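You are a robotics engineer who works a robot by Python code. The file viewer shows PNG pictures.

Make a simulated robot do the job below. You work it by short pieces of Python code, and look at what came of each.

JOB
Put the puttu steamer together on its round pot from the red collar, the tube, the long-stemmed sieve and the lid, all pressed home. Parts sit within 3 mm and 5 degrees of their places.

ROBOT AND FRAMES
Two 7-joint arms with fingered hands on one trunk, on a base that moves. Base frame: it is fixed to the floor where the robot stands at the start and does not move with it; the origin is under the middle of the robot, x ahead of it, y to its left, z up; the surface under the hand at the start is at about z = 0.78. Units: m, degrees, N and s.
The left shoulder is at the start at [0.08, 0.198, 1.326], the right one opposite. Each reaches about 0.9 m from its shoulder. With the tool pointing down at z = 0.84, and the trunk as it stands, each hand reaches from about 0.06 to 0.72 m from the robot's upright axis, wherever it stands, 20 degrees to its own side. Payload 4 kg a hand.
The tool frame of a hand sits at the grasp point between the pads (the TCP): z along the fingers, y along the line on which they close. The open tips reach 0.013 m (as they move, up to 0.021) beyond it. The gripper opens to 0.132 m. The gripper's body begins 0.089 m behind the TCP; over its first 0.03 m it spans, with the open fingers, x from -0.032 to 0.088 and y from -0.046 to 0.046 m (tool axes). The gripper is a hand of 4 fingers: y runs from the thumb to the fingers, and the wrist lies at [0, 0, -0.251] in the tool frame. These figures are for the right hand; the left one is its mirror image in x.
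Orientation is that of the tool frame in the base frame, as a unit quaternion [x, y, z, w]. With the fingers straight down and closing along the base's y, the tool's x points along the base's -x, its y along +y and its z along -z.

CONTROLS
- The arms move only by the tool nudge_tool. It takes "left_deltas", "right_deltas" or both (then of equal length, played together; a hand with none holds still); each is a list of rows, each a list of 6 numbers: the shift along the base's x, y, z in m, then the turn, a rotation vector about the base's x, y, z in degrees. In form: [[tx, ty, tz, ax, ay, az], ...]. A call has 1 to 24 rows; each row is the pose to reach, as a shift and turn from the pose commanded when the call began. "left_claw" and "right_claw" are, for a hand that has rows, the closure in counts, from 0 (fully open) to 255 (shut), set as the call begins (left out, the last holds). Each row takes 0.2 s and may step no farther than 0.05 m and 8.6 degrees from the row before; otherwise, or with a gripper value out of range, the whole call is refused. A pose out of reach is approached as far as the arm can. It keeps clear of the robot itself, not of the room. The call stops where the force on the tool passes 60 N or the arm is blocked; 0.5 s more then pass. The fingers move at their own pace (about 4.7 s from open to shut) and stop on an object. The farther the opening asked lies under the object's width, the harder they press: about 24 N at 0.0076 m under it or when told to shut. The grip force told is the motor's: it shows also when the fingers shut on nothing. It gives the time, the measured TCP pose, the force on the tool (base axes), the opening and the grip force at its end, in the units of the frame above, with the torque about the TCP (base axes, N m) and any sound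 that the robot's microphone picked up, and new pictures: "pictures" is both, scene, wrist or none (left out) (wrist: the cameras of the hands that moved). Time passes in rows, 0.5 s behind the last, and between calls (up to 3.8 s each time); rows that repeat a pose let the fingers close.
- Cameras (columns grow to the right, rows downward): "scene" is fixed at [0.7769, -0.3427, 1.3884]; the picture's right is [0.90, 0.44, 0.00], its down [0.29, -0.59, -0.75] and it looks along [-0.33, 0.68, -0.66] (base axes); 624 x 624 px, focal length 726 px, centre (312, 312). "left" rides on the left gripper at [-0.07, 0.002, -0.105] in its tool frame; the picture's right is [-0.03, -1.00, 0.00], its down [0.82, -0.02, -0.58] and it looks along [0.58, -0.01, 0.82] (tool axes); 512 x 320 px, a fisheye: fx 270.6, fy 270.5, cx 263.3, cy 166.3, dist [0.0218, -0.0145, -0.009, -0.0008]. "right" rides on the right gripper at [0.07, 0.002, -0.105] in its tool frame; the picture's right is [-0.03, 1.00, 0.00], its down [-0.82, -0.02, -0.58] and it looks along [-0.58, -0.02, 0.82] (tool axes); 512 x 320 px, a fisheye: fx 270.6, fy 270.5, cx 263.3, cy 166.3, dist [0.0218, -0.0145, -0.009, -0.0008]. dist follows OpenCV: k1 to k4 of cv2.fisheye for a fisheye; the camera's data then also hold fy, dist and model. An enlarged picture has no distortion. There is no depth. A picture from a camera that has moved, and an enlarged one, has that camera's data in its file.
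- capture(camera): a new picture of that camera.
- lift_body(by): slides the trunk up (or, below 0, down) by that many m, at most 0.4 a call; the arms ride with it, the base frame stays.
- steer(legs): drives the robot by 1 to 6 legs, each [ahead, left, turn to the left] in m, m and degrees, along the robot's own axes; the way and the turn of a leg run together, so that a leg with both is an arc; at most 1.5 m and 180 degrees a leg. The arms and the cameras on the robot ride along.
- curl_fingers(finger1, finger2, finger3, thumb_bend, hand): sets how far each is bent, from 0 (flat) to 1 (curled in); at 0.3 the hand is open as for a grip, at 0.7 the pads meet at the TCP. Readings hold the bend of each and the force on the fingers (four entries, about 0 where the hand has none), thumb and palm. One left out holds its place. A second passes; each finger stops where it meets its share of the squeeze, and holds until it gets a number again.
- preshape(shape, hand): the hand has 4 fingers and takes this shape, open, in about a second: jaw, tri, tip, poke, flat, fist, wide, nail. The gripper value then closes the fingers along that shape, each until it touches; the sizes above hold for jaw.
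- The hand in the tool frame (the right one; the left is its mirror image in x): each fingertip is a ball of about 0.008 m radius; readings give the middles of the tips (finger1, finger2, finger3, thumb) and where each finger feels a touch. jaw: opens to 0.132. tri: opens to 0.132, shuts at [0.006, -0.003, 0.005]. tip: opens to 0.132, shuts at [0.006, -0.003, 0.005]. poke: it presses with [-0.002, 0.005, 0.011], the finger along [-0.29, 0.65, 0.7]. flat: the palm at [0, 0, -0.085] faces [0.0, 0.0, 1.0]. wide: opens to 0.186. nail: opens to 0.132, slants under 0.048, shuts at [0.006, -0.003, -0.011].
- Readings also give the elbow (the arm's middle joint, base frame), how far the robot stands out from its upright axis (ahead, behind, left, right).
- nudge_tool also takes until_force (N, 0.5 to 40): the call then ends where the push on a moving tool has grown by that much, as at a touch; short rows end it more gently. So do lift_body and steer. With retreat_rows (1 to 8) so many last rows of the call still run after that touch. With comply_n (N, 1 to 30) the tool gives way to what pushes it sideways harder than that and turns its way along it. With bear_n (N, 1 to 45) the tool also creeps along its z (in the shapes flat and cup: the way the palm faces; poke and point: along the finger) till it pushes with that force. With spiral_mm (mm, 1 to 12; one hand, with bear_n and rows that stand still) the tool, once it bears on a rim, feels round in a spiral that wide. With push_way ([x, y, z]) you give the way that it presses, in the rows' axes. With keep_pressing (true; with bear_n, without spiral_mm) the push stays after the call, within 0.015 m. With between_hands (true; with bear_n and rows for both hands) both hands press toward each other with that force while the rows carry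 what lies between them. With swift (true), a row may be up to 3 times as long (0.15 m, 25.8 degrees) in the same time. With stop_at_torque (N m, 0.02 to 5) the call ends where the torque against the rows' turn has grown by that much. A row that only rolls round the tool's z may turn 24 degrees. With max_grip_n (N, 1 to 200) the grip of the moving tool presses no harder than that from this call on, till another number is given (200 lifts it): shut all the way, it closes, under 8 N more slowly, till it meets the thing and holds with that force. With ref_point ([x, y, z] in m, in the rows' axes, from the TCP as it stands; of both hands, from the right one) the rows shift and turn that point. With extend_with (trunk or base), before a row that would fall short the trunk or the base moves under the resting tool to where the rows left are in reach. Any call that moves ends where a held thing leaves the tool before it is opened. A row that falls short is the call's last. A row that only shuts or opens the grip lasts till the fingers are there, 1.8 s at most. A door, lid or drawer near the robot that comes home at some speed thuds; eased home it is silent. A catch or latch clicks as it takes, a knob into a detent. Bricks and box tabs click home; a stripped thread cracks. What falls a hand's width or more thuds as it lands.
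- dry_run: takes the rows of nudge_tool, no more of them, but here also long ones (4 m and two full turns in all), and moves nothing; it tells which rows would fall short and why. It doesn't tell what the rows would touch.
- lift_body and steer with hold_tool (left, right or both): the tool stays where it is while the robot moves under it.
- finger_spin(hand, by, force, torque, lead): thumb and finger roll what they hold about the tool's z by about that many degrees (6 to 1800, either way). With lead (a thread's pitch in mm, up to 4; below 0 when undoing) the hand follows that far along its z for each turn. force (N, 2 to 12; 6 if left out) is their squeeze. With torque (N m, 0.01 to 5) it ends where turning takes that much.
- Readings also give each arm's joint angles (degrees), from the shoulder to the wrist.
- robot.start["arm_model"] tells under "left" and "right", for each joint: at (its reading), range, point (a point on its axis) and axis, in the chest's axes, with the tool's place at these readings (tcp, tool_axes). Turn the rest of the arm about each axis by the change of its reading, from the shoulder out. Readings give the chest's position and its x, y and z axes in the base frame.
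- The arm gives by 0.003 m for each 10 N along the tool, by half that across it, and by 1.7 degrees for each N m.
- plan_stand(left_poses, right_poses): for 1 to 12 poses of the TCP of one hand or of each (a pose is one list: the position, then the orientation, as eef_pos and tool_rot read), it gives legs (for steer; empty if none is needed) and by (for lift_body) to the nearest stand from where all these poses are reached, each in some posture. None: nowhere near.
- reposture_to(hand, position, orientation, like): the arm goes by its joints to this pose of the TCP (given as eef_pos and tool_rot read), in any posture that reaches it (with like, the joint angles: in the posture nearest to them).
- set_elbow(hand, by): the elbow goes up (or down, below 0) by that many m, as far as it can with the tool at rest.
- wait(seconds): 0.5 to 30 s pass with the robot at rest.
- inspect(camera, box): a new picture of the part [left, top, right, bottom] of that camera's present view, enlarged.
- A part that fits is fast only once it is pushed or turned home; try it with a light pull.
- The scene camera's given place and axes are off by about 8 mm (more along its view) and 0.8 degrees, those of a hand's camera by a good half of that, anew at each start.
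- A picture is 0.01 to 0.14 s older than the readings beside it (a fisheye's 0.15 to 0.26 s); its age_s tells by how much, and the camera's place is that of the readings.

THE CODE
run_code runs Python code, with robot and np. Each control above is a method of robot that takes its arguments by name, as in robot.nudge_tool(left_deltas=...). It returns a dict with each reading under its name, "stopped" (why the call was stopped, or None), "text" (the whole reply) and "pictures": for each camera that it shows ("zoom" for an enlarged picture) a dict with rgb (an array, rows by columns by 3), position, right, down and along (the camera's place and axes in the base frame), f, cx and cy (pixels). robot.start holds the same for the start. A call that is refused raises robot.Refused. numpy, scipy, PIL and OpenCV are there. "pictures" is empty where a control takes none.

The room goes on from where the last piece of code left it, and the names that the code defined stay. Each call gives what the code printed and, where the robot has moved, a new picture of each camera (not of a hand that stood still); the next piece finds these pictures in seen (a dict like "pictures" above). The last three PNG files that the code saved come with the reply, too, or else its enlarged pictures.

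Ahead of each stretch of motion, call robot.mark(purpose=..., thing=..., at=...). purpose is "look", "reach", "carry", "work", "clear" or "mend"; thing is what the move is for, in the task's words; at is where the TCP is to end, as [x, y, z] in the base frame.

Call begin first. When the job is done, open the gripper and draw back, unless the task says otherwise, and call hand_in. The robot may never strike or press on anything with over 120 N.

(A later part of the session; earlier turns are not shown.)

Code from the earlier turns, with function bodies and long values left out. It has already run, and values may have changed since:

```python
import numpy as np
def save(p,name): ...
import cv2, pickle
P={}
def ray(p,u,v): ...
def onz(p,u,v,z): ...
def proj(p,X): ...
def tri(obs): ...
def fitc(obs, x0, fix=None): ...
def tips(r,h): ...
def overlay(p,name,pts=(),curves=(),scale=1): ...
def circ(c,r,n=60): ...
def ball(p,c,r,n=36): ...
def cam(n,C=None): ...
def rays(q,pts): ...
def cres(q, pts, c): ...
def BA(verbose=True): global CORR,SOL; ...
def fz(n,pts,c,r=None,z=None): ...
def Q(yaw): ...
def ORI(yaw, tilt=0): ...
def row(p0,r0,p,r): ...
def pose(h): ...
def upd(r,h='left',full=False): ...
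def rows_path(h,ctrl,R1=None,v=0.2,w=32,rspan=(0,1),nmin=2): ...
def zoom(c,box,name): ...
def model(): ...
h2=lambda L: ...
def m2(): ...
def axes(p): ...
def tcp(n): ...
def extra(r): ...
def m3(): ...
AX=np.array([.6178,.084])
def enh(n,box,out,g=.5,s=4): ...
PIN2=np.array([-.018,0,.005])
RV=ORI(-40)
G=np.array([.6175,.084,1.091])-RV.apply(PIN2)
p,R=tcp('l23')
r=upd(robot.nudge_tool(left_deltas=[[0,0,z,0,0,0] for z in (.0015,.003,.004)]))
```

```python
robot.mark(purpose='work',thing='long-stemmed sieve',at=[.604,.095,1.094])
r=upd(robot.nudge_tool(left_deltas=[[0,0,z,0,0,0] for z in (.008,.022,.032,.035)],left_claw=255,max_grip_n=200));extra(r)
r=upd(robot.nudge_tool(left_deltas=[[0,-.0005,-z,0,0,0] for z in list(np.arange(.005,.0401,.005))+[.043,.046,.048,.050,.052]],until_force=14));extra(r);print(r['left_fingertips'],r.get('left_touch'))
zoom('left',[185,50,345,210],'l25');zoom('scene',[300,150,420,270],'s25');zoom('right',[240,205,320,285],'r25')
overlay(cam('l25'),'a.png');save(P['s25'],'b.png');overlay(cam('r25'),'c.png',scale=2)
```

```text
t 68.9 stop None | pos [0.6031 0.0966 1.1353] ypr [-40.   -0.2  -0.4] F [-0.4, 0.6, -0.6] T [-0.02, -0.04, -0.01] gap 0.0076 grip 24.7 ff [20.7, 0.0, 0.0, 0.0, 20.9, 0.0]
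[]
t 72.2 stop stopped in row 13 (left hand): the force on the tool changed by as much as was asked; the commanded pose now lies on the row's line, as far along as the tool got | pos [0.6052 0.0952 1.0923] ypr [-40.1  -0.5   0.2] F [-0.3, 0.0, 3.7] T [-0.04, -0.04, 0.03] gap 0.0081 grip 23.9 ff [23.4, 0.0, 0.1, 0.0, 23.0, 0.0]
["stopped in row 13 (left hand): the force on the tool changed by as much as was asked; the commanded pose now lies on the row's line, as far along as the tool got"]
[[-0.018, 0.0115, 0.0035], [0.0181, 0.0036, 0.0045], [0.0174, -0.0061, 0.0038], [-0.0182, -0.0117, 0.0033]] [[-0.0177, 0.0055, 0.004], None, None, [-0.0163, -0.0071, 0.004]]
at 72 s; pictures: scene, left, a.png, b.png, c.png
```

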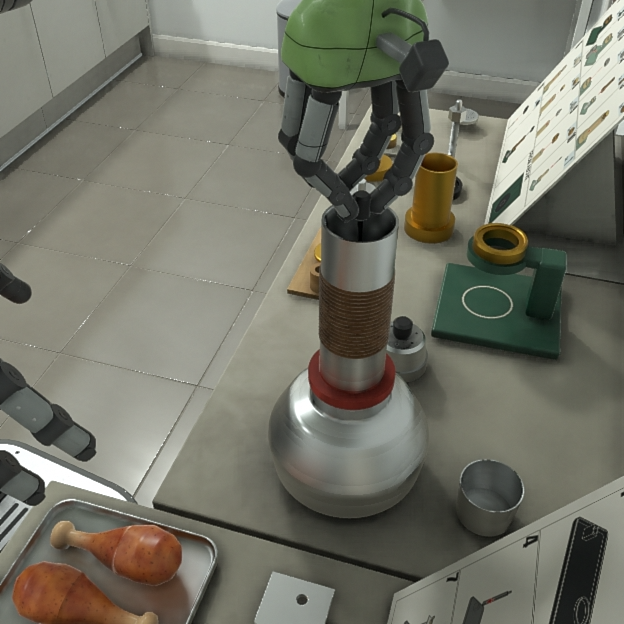

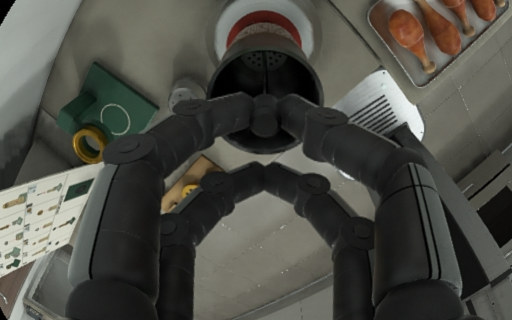

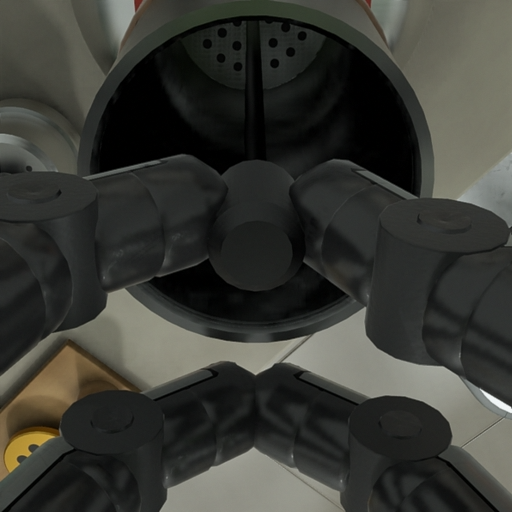

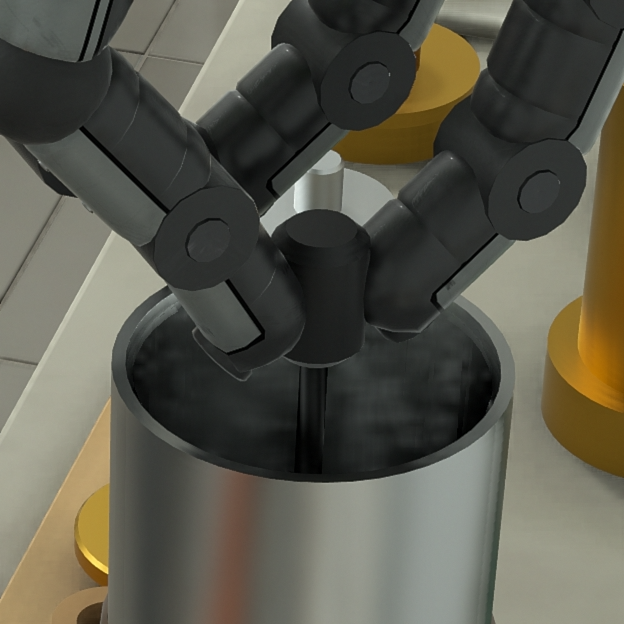

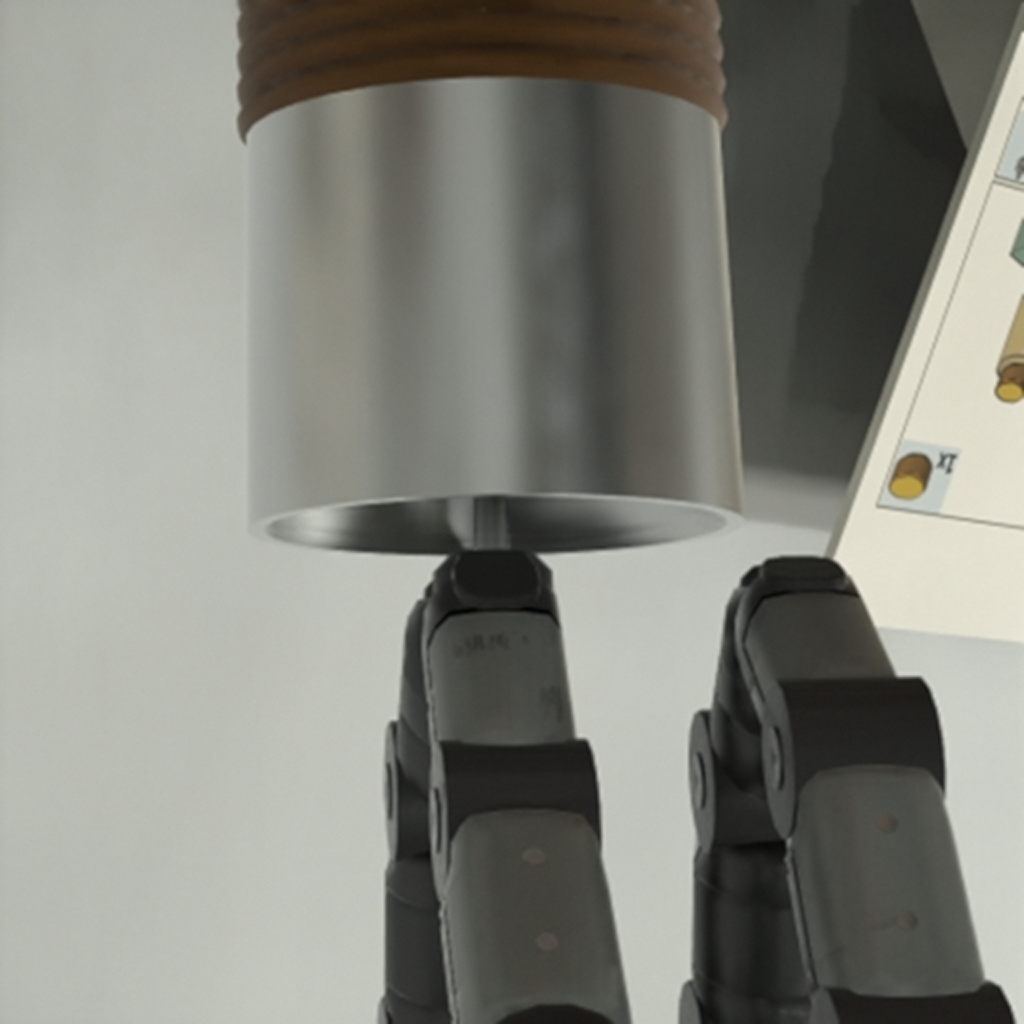

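```python
robot.mark(purpose='clear',thing='long-stemmed sieve',at=[.605,.095,1.132])
r=upd(robot.nudge_tool(left_deltas=[[0,0,z,0,0,0] for z in (.001,.001,.002,.012,.030,.040)],left_claw=150));extra(r)
Ld=SOL['lidk'].copy();RL=ORI(-60)
robot.mark(purpose='reach',thing='lid',at=[Ld[0],Ld[1],.811])
r=upd(robot.preshape(shape='jaw',hand='left'))
zoom('scene',[300,150,420,270],'s26');save(P['s26'],'a.png')
rr=rows_path('left',[[Ld[0],.252,1.145],[Ld[0],.245,1.05],[Ld[0],Ld[1],.90],[Ld[0],Ld[1],.8115]],RL,v=.2,rspan=(0,.5));print(len(rr))
t=robot.dry_run(left_deltas=rr)['text'];print(t);assert t.startswith('every')
r=upd(robot.nudge_tool(left_deltas=rr,left_claw=115));extra(r);print(r['left_fingertips'])
zoom('left',[165,40,365,240],'l27');print(tcp('l27')[0])
overlay(cam('l27'),'b.png',[Ld],[circ([Ld[0],Ld[1],.8237],.024,30),circ([Ld[0],Ld[1],.795],.0325,30)],scale=2)
```

```text
t 75.1 stop None | pos [0.6037 0.0946 1.1318] ypr [-40.    0.1  -0. ] F [0.8, -0.5, 0.4] T [-0.04, -0.01, 0.0] gap 0.0541 grip 0.1 ff [0.0, 0.0, 0.0, 0.1, 0.0, 0.0]
[]
t 76.0 stop None | pos [0.6039 0.0947 1.1319] ypr [-40.    0.1  -0.1] F [1.2, 0.8, -0.8] T [-0.01, 0.01, -0.03] gap 0.1241 grip 0.1 ff [0.0, 0.1, 0.0, 0.0, 0.0, 0.0]
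16
every row is in reach
left fingertips at the last pose, as now bent (base frame): [[0.688, 0.263, 0.806], [0.671, 0.295, 0.806], [0.543, 0.222, 0.806], [0.56, 0.19, 0.806]]
t 79.7 stop None | pos [0.6148 0.2429 0.8117] ypr [-59.7  -0.1   0.1] F [0.2, 0.8, -1.0] T [0.03, 0.02, 0.01] gap 0.0716 grip 0.1 ff [0.0, 0.0, 0.1, 0.0, 0.0, 0.1]
[]
[[-0.0179, 0.0436, 0.0052], [0.0179, 0.0439, 0.0039], [0.0184, -0.0441, 0.005], [-0.0185, -0.0448, 0.0049]]
[0.6149 0.2428 0.8108]
at 80 s; pictures: scene, left, a.png, b.png
```

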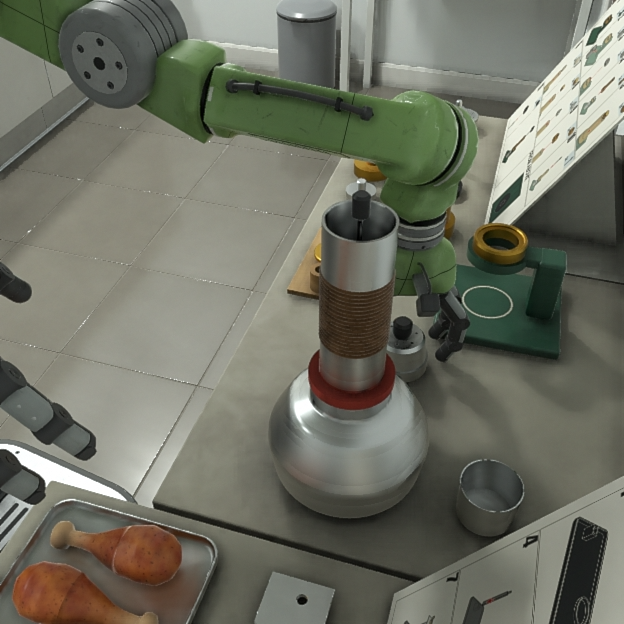

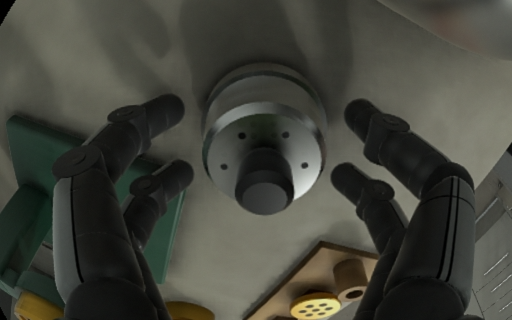

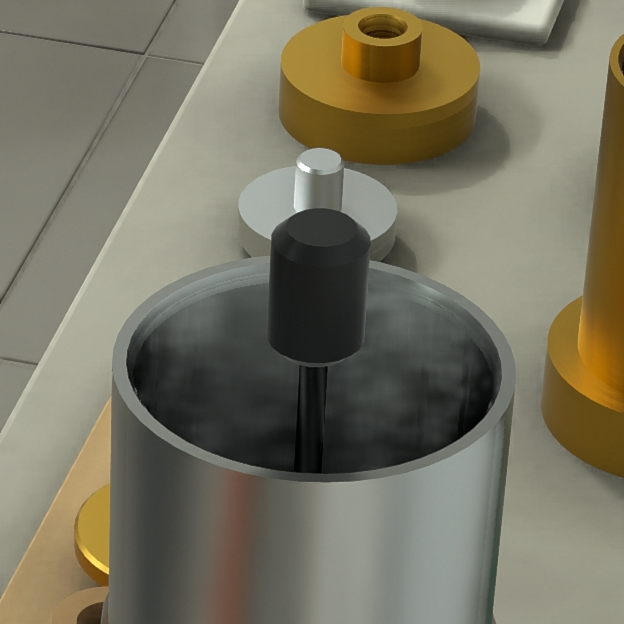

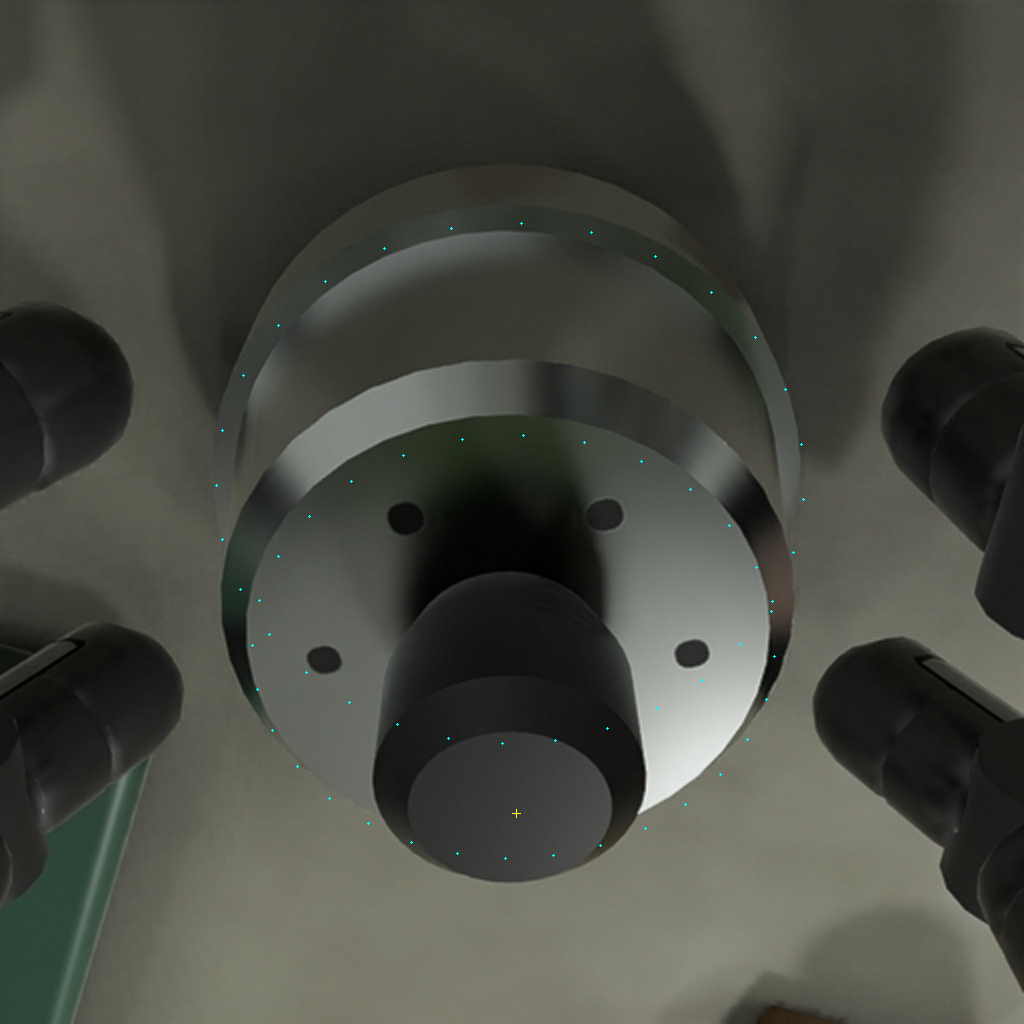

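```python
r=upd(robot.nudge_tool(left_deltas=[[.0007,-.0008,0,0,0,0]]*9,left_claw=255));extra(r);print(r['left_fingertips'],r.get('left_touch'))
ff=r['left_finger forces'];assert min(ff[0],ff[1],ff[2],ff[4])>.8
p,R=pose('left')
rr=rows_path('left',[[p[0],.245,1.05],[p[0],.243,1.16],[*AX,1.155],[*AX,1.117]],None,v=.2);print(len(rr))
t=robot.dry_run(left_deltas=rr)['text'];print(t);assert t.startswith('every')
robot.mark(purpose='carry',thing='lid',at=[AX[0],AX[1],1.094])
r=upd(robot.nudge_tool(left_deltas=rr));extra(r);print(r['left_fingertips'],r['left_joint angles'])
zoom('left',[165,40,365,240],'l28');zoom('scene',[300,130,430,260],'s28');zoom('right',[240,210,320,290],'r28');print(tcp('l28')[0])
overlay(cam('l28'),'a.png',scale=2);overlay(cam('s28'),'b.png',scale=2);overlay(cam('r28'),'c.png',scale=2)
```

```text
t 81.6 stop None | pos [0.6158 0.2413 0.8119] ypr [-59.7  -0.1   0.1] F [0.2, -0.5, -0.3] T [0.01, 0.02, 0.02] gap 0.0414 grip 24.3 ff [20.7, 21.3, 18.9, 0.0, 20.2, 0.0]
[]
[[-0.018, 0.028, 0.0039], [0.018, 0.0272, 0.0043], [0.0182, -0.0264, 0.0042], [-0.0188, -0.0272, 0.004]] [[-0.0154, 0.0232, 0.0047], [0.0156, 0.0233, 0.0046], [0.0161, -0.0227, 0.0053], [-0.0165, -0.0238, 0.0046]]
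17
every row is in reach
left fingertips at the last pose, as now bent (base frame): [[0.651, 0.083, 1.112], [0.633, 0.113, 1.112], [0.586, 0.087, 1.112], [0.604, 0.055, 1.112]]
t 85.5 stop None | pos [0.6175 0.0857 1.1146] ypr [-59.7  -0.1   0.1] F [0.1, 0.9, -0.5] T [-0.02, -0.02, -0.04] gap 0.0414 grip 24.0 ff [21.0, 22.0, 19.7, 0.0, 21.3, 0.0]
[]
[[-0.018, 0.028, 0.0039], [0.018, 0.0272, 0.0043], [0.0182, -0.0264, 0.0042], [-0.0188, -0.0272, 0.004]] [-11.8, 37.5, 67.1, 11.6, 67.6, -156.7, 109.6]
[0.6175 0.0837 1.1171]
at 85 s; pictures: scene, left, a.png, b.png, c.png
```

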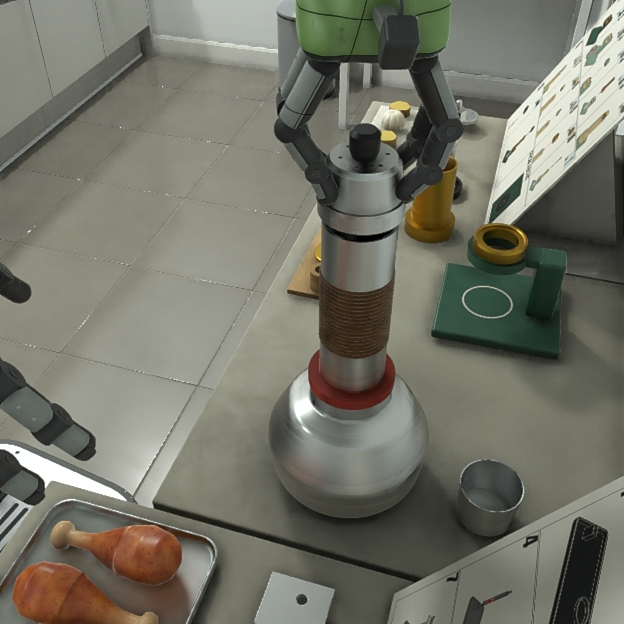

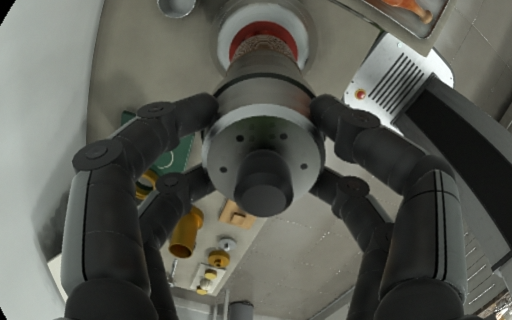

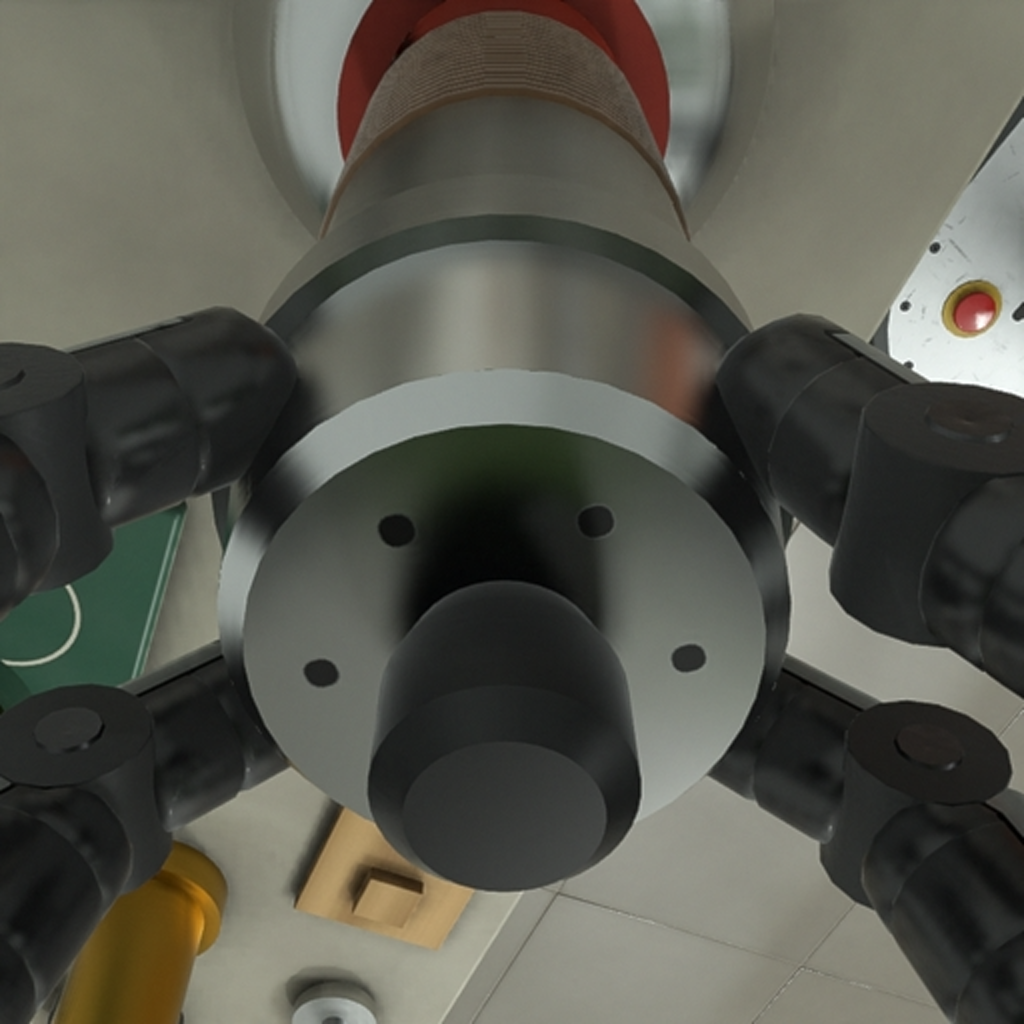

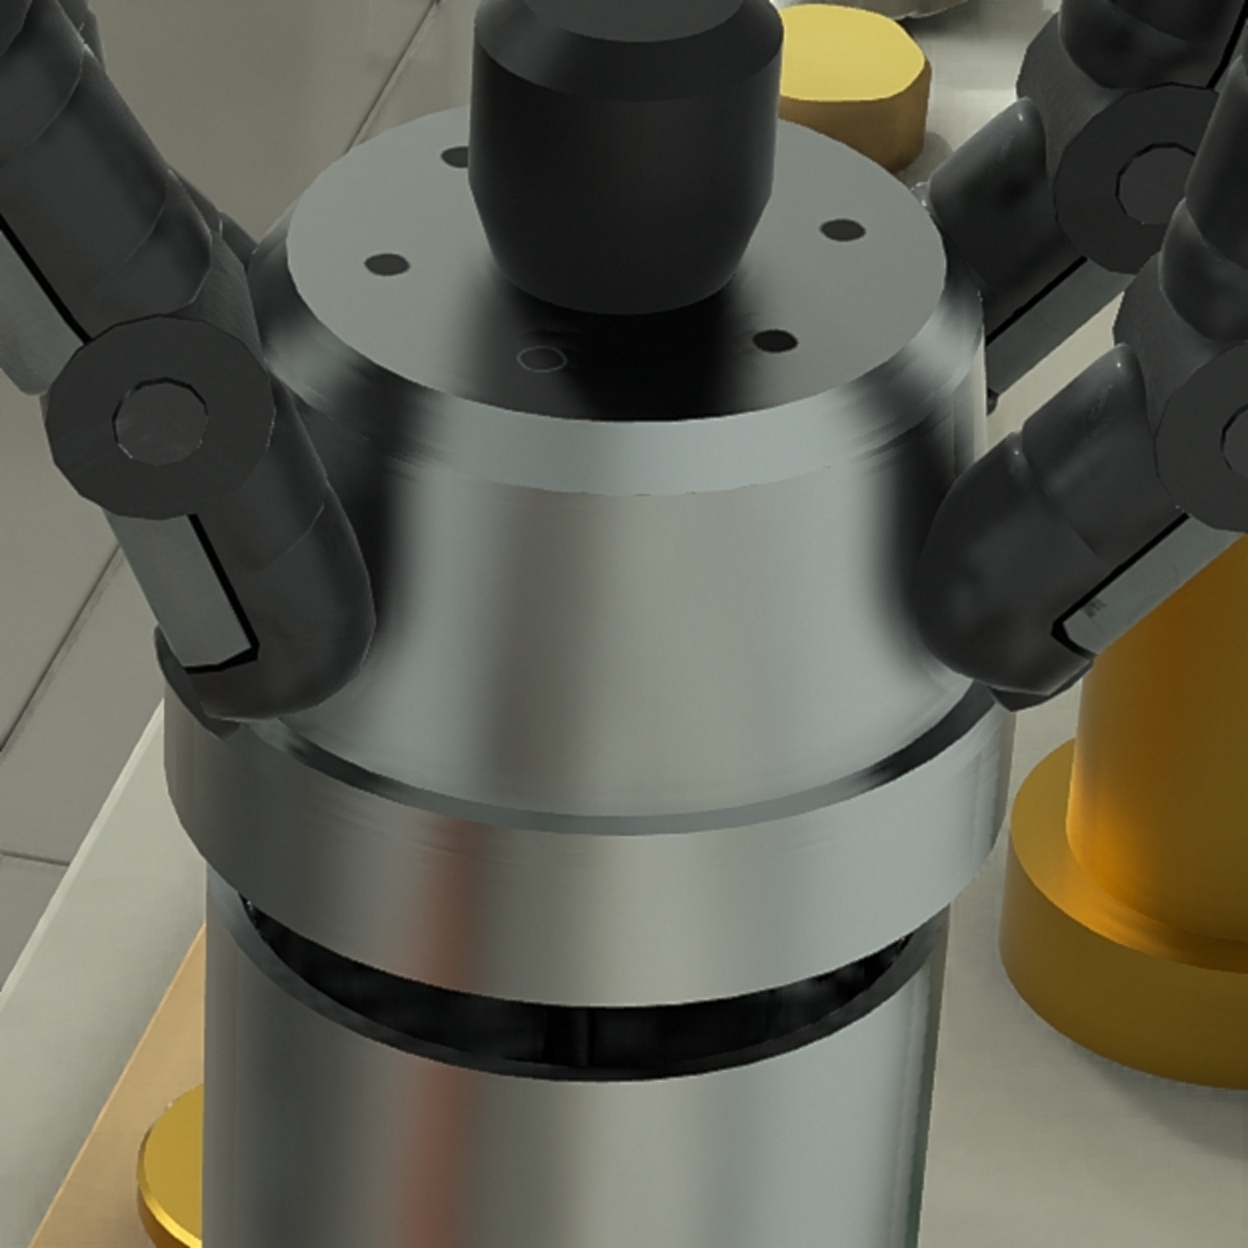

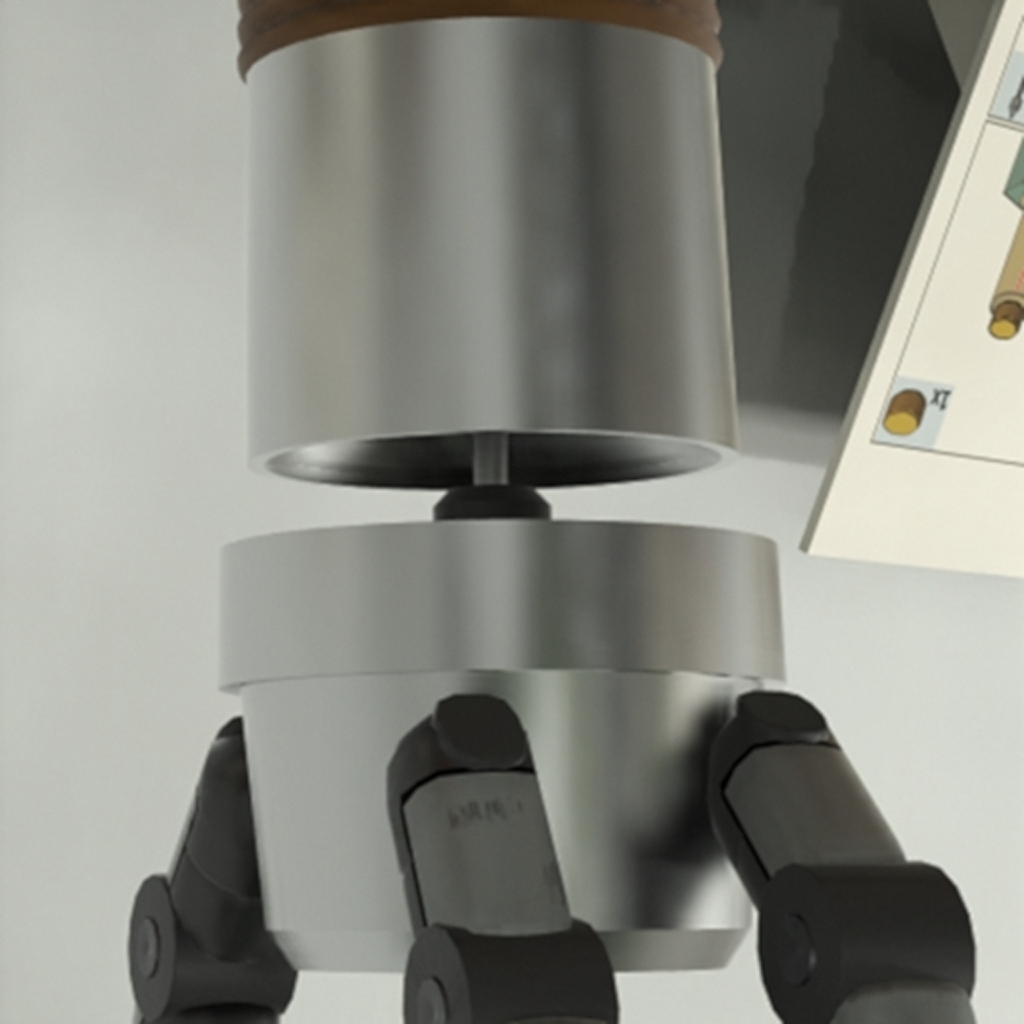

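```python
a,_=tri([(cam('s28'),586.5/2,752/2),(cam('r28'),499/2,547/2)]);b,_=tri([(cam('s28'),579/2,860/2),(cam('r28'),494/2,459/2)]);d=b-a;print(a,b,d)
assert np.hypot(*d[:2])<.002
robot.mark(purpose='work',thing='lid',at=[AX[0],AX[1],1.093])
zs=[.004,.008,.012,.016,.020,.024,.028,.032,.036,.040]
r=upd(robot.nudge_tool(left_deltas=[[d[0]-.0005,d[1],-z,0,0,0] for z in zs],until_force=13));extra(r)
zoom('scene',[300,130,430,260],'s29');zoom('right',[240,210,320,290],'r29')
overlay(cam('s29'),'b.png');overlay(cam('r29'),'c.png',scale=2)
```

```text
[0.61769493 0.08670143 1.08484056] [0.61769641 0.08636686 1.07496993] [ 1.47549409e-06 -3.34567519e-04 -9.87062921e-03]
t 87.8 stop stopped in row 9 (left hand): the force on the tool changed by as much as was asked; the commanded pose now lies on the row's line, as far along as the tool got | pos [0.6177 0.0857 1.0942] ypr [-60.1  -0.3   0.2] F [0.3, 0.0, 0.8] T [0.02, 0.0, 0.01] gap 0.0417 grip 24.3 ff [21.4, 24.2, 21.8, 0.0, 25.1, 0.0]
['heard: snap, pop', "stopped in row 9 (left hand): the force on the tool changed by as much as was asked; the commanded pose now lies on the row's line, as far along as the tool got"]
at 88 s; pictures: scene, left, b.png, c.png
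```

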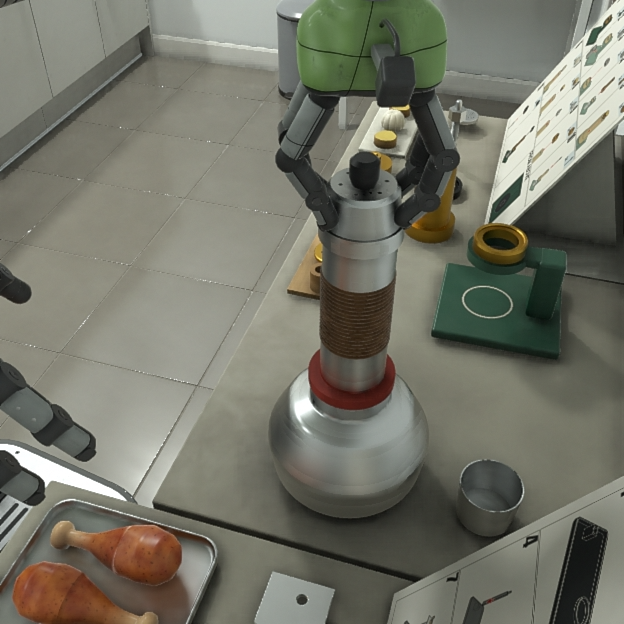

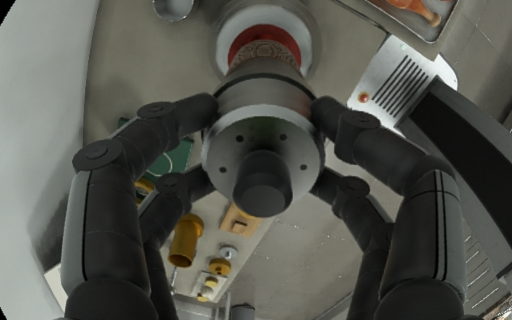

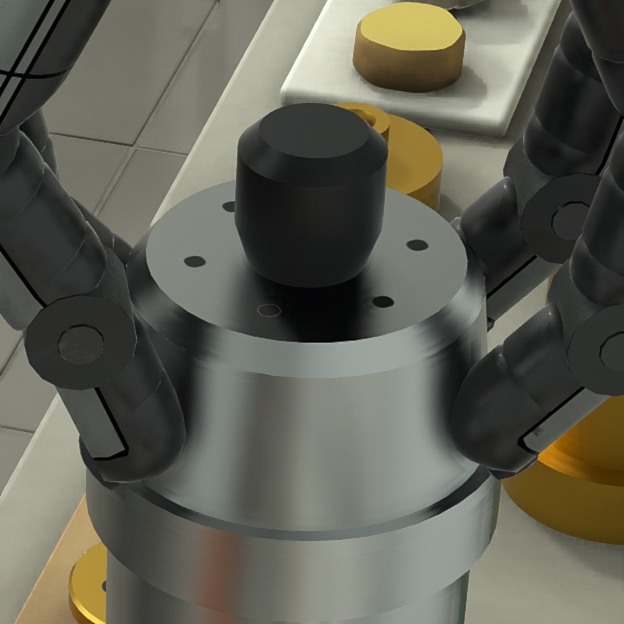

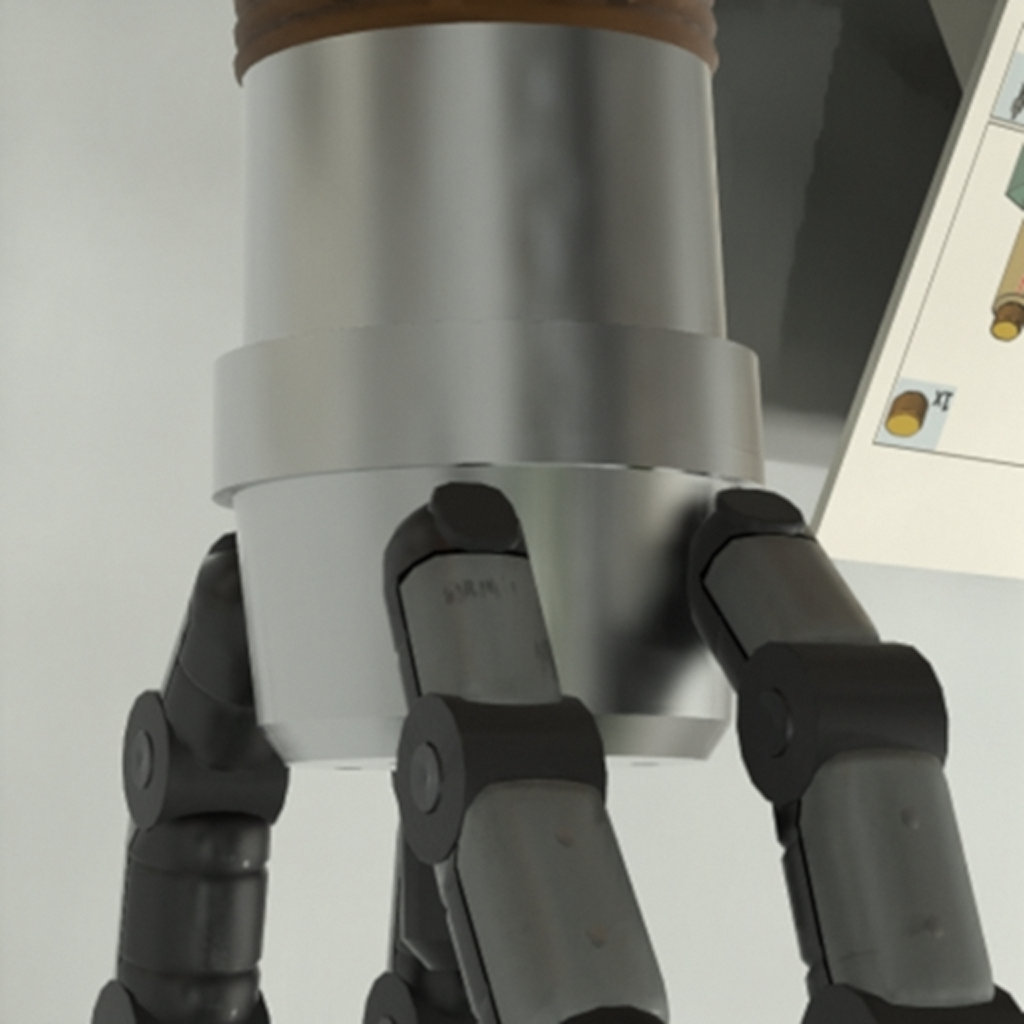

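```python
zoom('scene',[290,295,420,425],'s30');zoom('right',[235,105,325,195],'r30');zoom('right',[195,105,375,285],'r30w');zoom('scene',[220,140,500,420],'s30w')
r=upd(robot.nudge_tool(left_deltas=[[0,0,z,0,0,0] for z in (.001,.002,.0025,.0025,.0025)]));extra(r)
zoom('right',[240,210,320,290],'r31');zoom('scene',[220,140,500,420],'s31w');zoom('scene',[300,130,430,260],'s31');zoom('scene',[290,295,420,425],'s31b')
def shift(n1,n2,box):
    g=lambda n:cv2.cvtColor(np.asarray(P[n]['rgb']).astype(np.uint8),cv2.COLOR_RGB2GRAY).astype(np.float32)
    A=g(n1)[box[1]:box[3],box[0]:box[2]];m=40;B=cv2.copyMakeBorder(g(n2),m,m,m,m,cv2.BORDER_REPLICATE)[box[1]:box[3]+2*m,box[0]:box[2]+2*m]
    M=cv2.matchTemplate(B,A,cv2.TM_CCOEFF_NORMED);_,s,_,(x,y)=cv2.minMaxLoc(M)
    sub=lambda a,b,c:0.5*(a-c)/(a-2*b+c)
    try: return round(float(x-m+sub(*M[y,x-1:x+2])),1),round(float(y-m+sub(*M[y-1:y+2,x])),1),round(s,2)
    except Exception: return x-m,y-m,s
print('lid',shift('s29','s31',[225,95,400,300]),'wrap',shift('s30','s31b',[120,180,480,330]),'collar',shift('s30','s31b',[80,470,500,570]))
print('vs after tube press: wrap',shift('s11','s30',[120,180,480,330]),'collar',shift('s11','s30',[80,470,500,570]))
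overlay(cam('s30'),'a.png');overlay(cam('r30'),'b.png');overlay(cam('r31'),'c.png',scale=2)
```

```text
t 89.3 stop None | pos [0.6185 0.0841 1.0955] ypr [-60.1  -0.3   0.2] F [0.1, 0.3, -2.2] T [-0.02, 0.02, 0.0] gap 0.0417 grip 23.6 ff [20.9, 23.5, 21.5, 0.0, 25.0, 0.0]
[]
lid (-6.8, -7.4, 0.97) wrap (-3.7, -5.3, 0.97) collar (-0.2, -0.1, 1.0)
vs after tube press: wrap (8.5, 1.3, 0.96) collar (6.0, -1.2, 1.0)
at 89 s; pictures: scene, a.png, b.png, c.png
```

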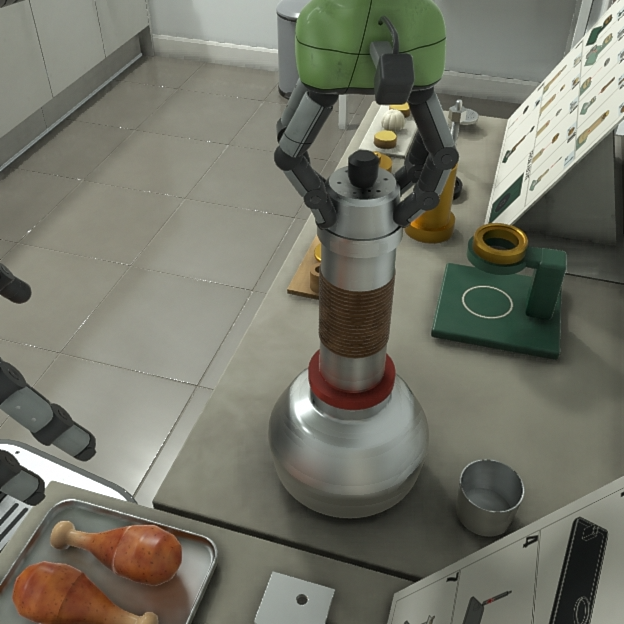

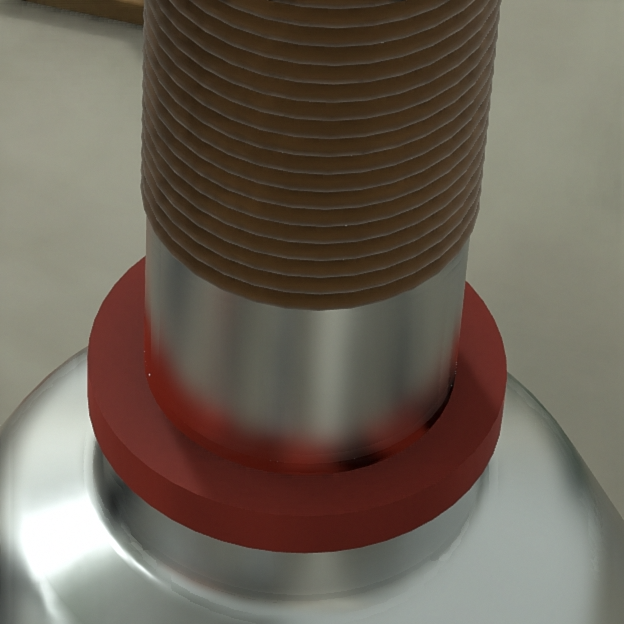

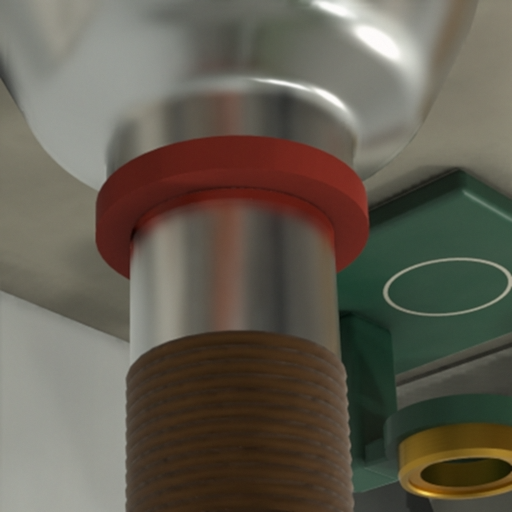

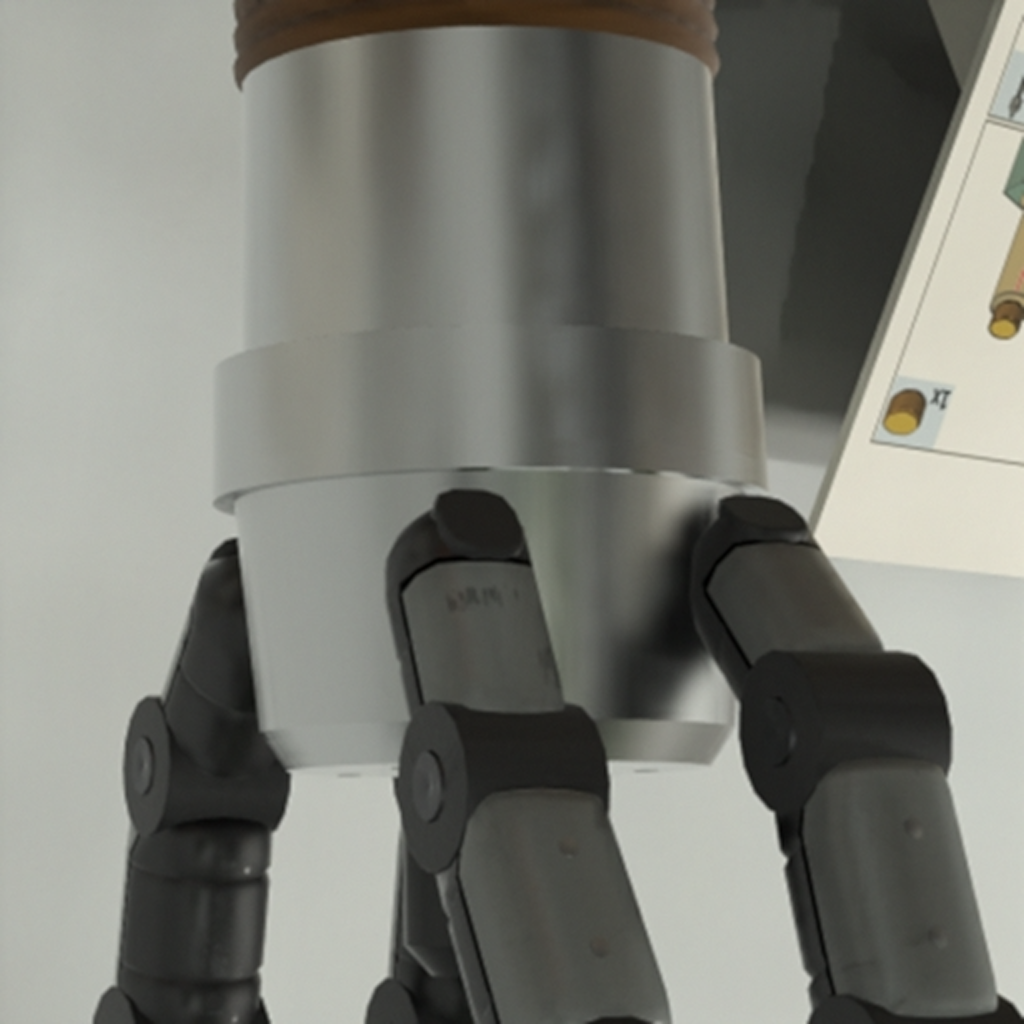

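```python
robot.mark(purpose='mend',thing='tube',at=[AX[0],AX[1],1.12])
r=upd(robot.nudge_tool(left_deltas=[[0,0,z,0,0,0] for z in (.003,.008,.014,.020,.024,.025)]));extra(r)
zoom('scene',[290,295,420,425],'s32');zoom('right',[235,105,325,195],'r32')
overlay(cam('s32'),'a.png',scale=2);overlay(cam('r32'),'b.png',scale=2)
```

```text
t 91.0 stop None | pos [0.6185 0.0837 1.1203] ypr [-60.1  -0.1   0.1] F [0.8, 0.2, -3.2] T [0.01, 0.02, 0.0] gap 0.0417 grip 23.9 ff [20.8, 23.5, 21.3, 0.0, 25.0, 0.1]
[]
at 91 s; pictures: scene, left, a.png, b.png
```

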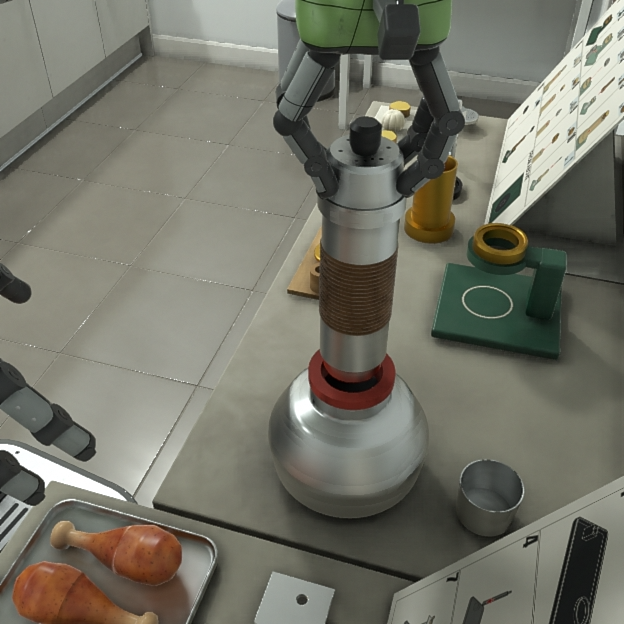

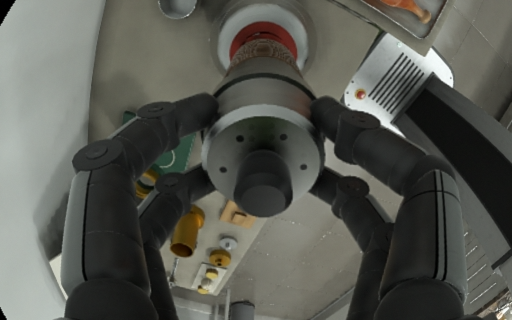

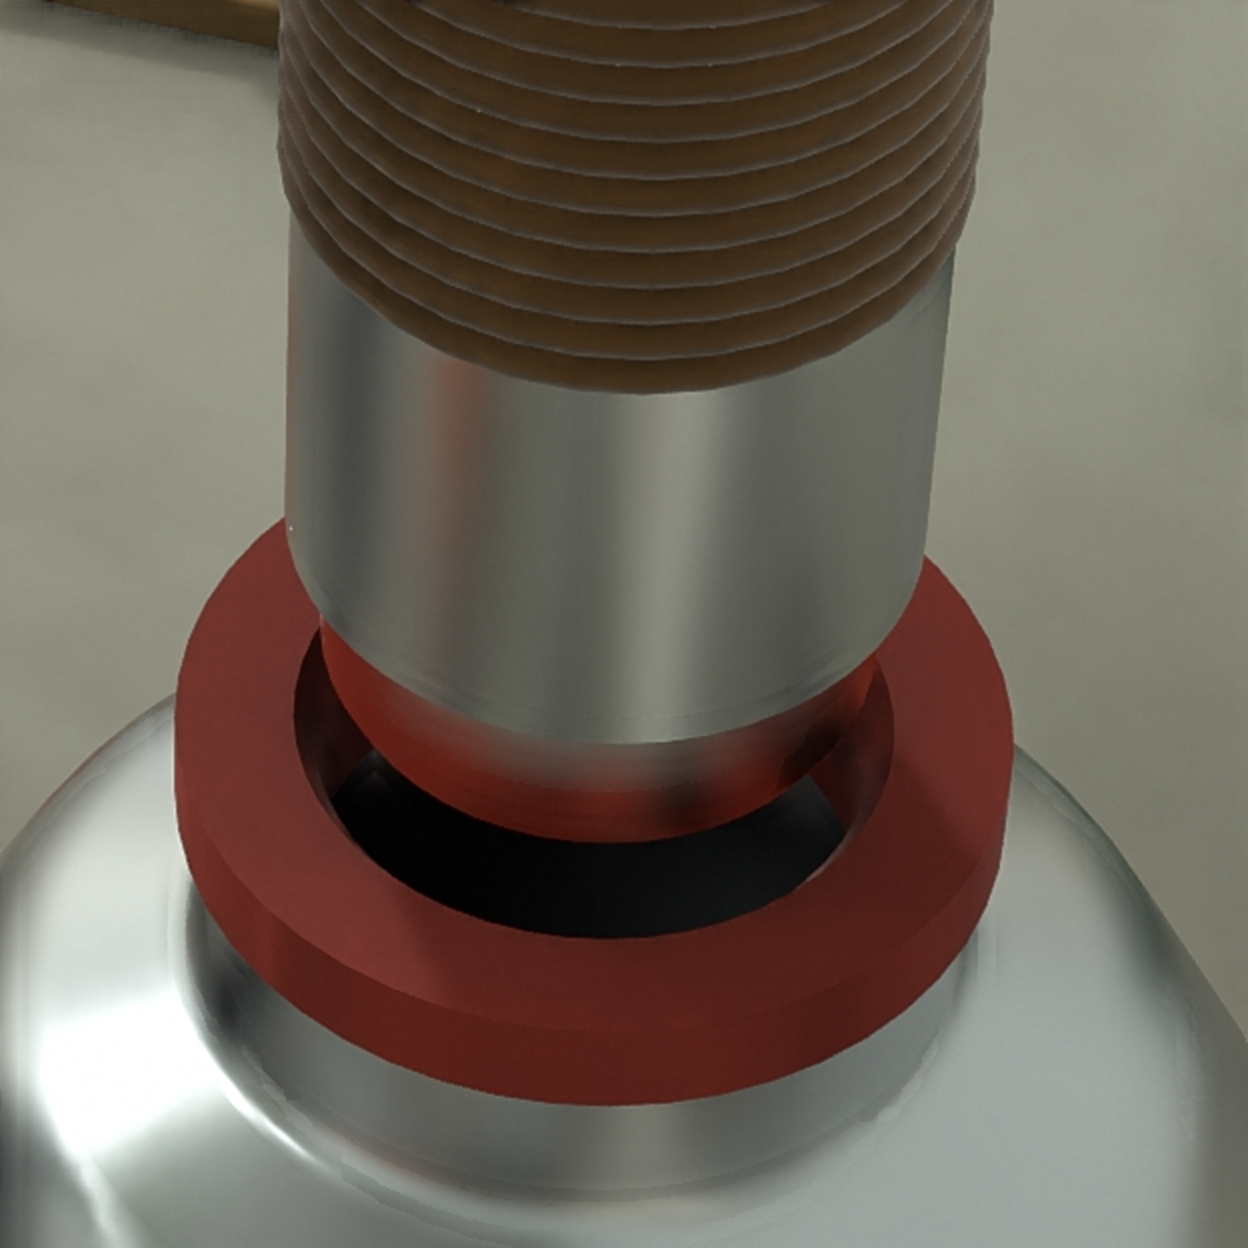

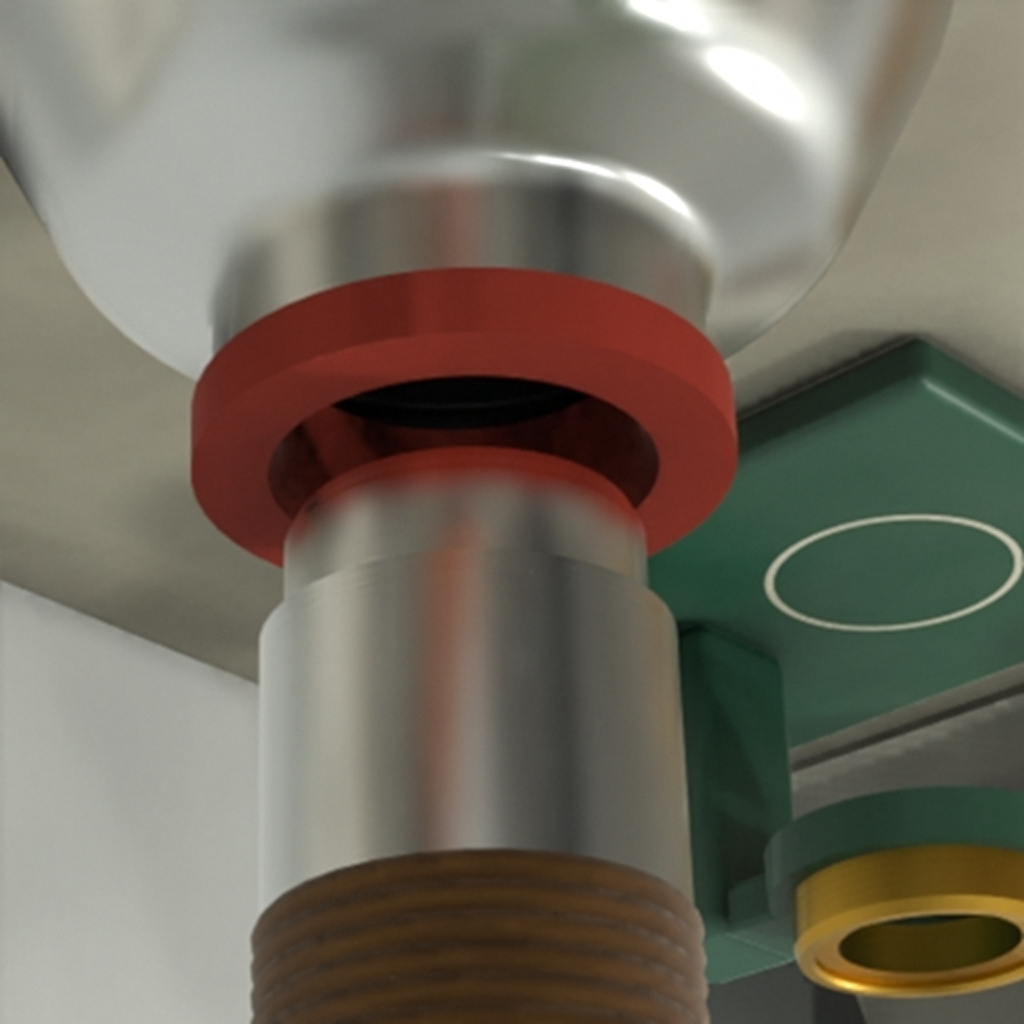

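```python
a,_=tri([(cam('s32'),606/2,520/2),(cam('r32'),468/2,645/2)]);b,_=tri([(cam('s32'),594/2,720/2),(cam('r32'),464/2,472/2)]);d=b-a;print(a,b,d)
robot.mark(purpose='mend',thing='tube',at=[AX[0],AX[1],1.094])
zs=[.004,.008,.012,.016,.020,.023,.025]+[.026+.001*i for i in range(10)]
r=upd(robot.nudge_tool(left_deltas=[[0,0,-z,0,0,0] for z in zs],until_force=8));extra(r)
zoom('scene',[290,295,420,425],'s33');zoom('right',[235,105,325,195],'r33');zoom('scene',[300,130,430,260],'s33t')
print('vs s30: wrap',shift('s30','s33',[120,180,480,330]),'collar',shift('s30','s33',[80,470,500,570]),'lid',shift('s29','s33t',[225,95,400,300]))
overlay(cam('s33'),'a.png');overlay(cam('r33'),'b.png')
```

```text
[0.61785831 0.08519199 0.94109528] [0.61755143 0.08578381 0.91376012] [-0.00030688  0.00059182 -0.02733516]
t 94.5 stop stopped in row 15 (left hand): the force on the tool changed by as much as was asked; the commanded pose now lies on the row's line, as far along as the tool got | pos [0.6182 0.0837 1.0939] ypr [-60.1  -0.1   0.1] F [0.6, 0.1, 0.3] T [0.03, -0.01, -0.04] gap 0.0418 grip 24.0 ff [21.7, 24.1, 21.6, 0.0, 25.3, 0.1]
['heard: snap', "stopped in row 15 (left hand): the force on the tool changed by as much as was asked; the commanded pose now lies on the row's line, as far along as the tool got"]
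vs s30: wrap (-3.2, -0.8, 0.98) collar (0.3, 1.0, 1.0) lid (-5.3, -1.0, 0.99)
at 95 s; pictures: scene, left, a.png, b.png
```

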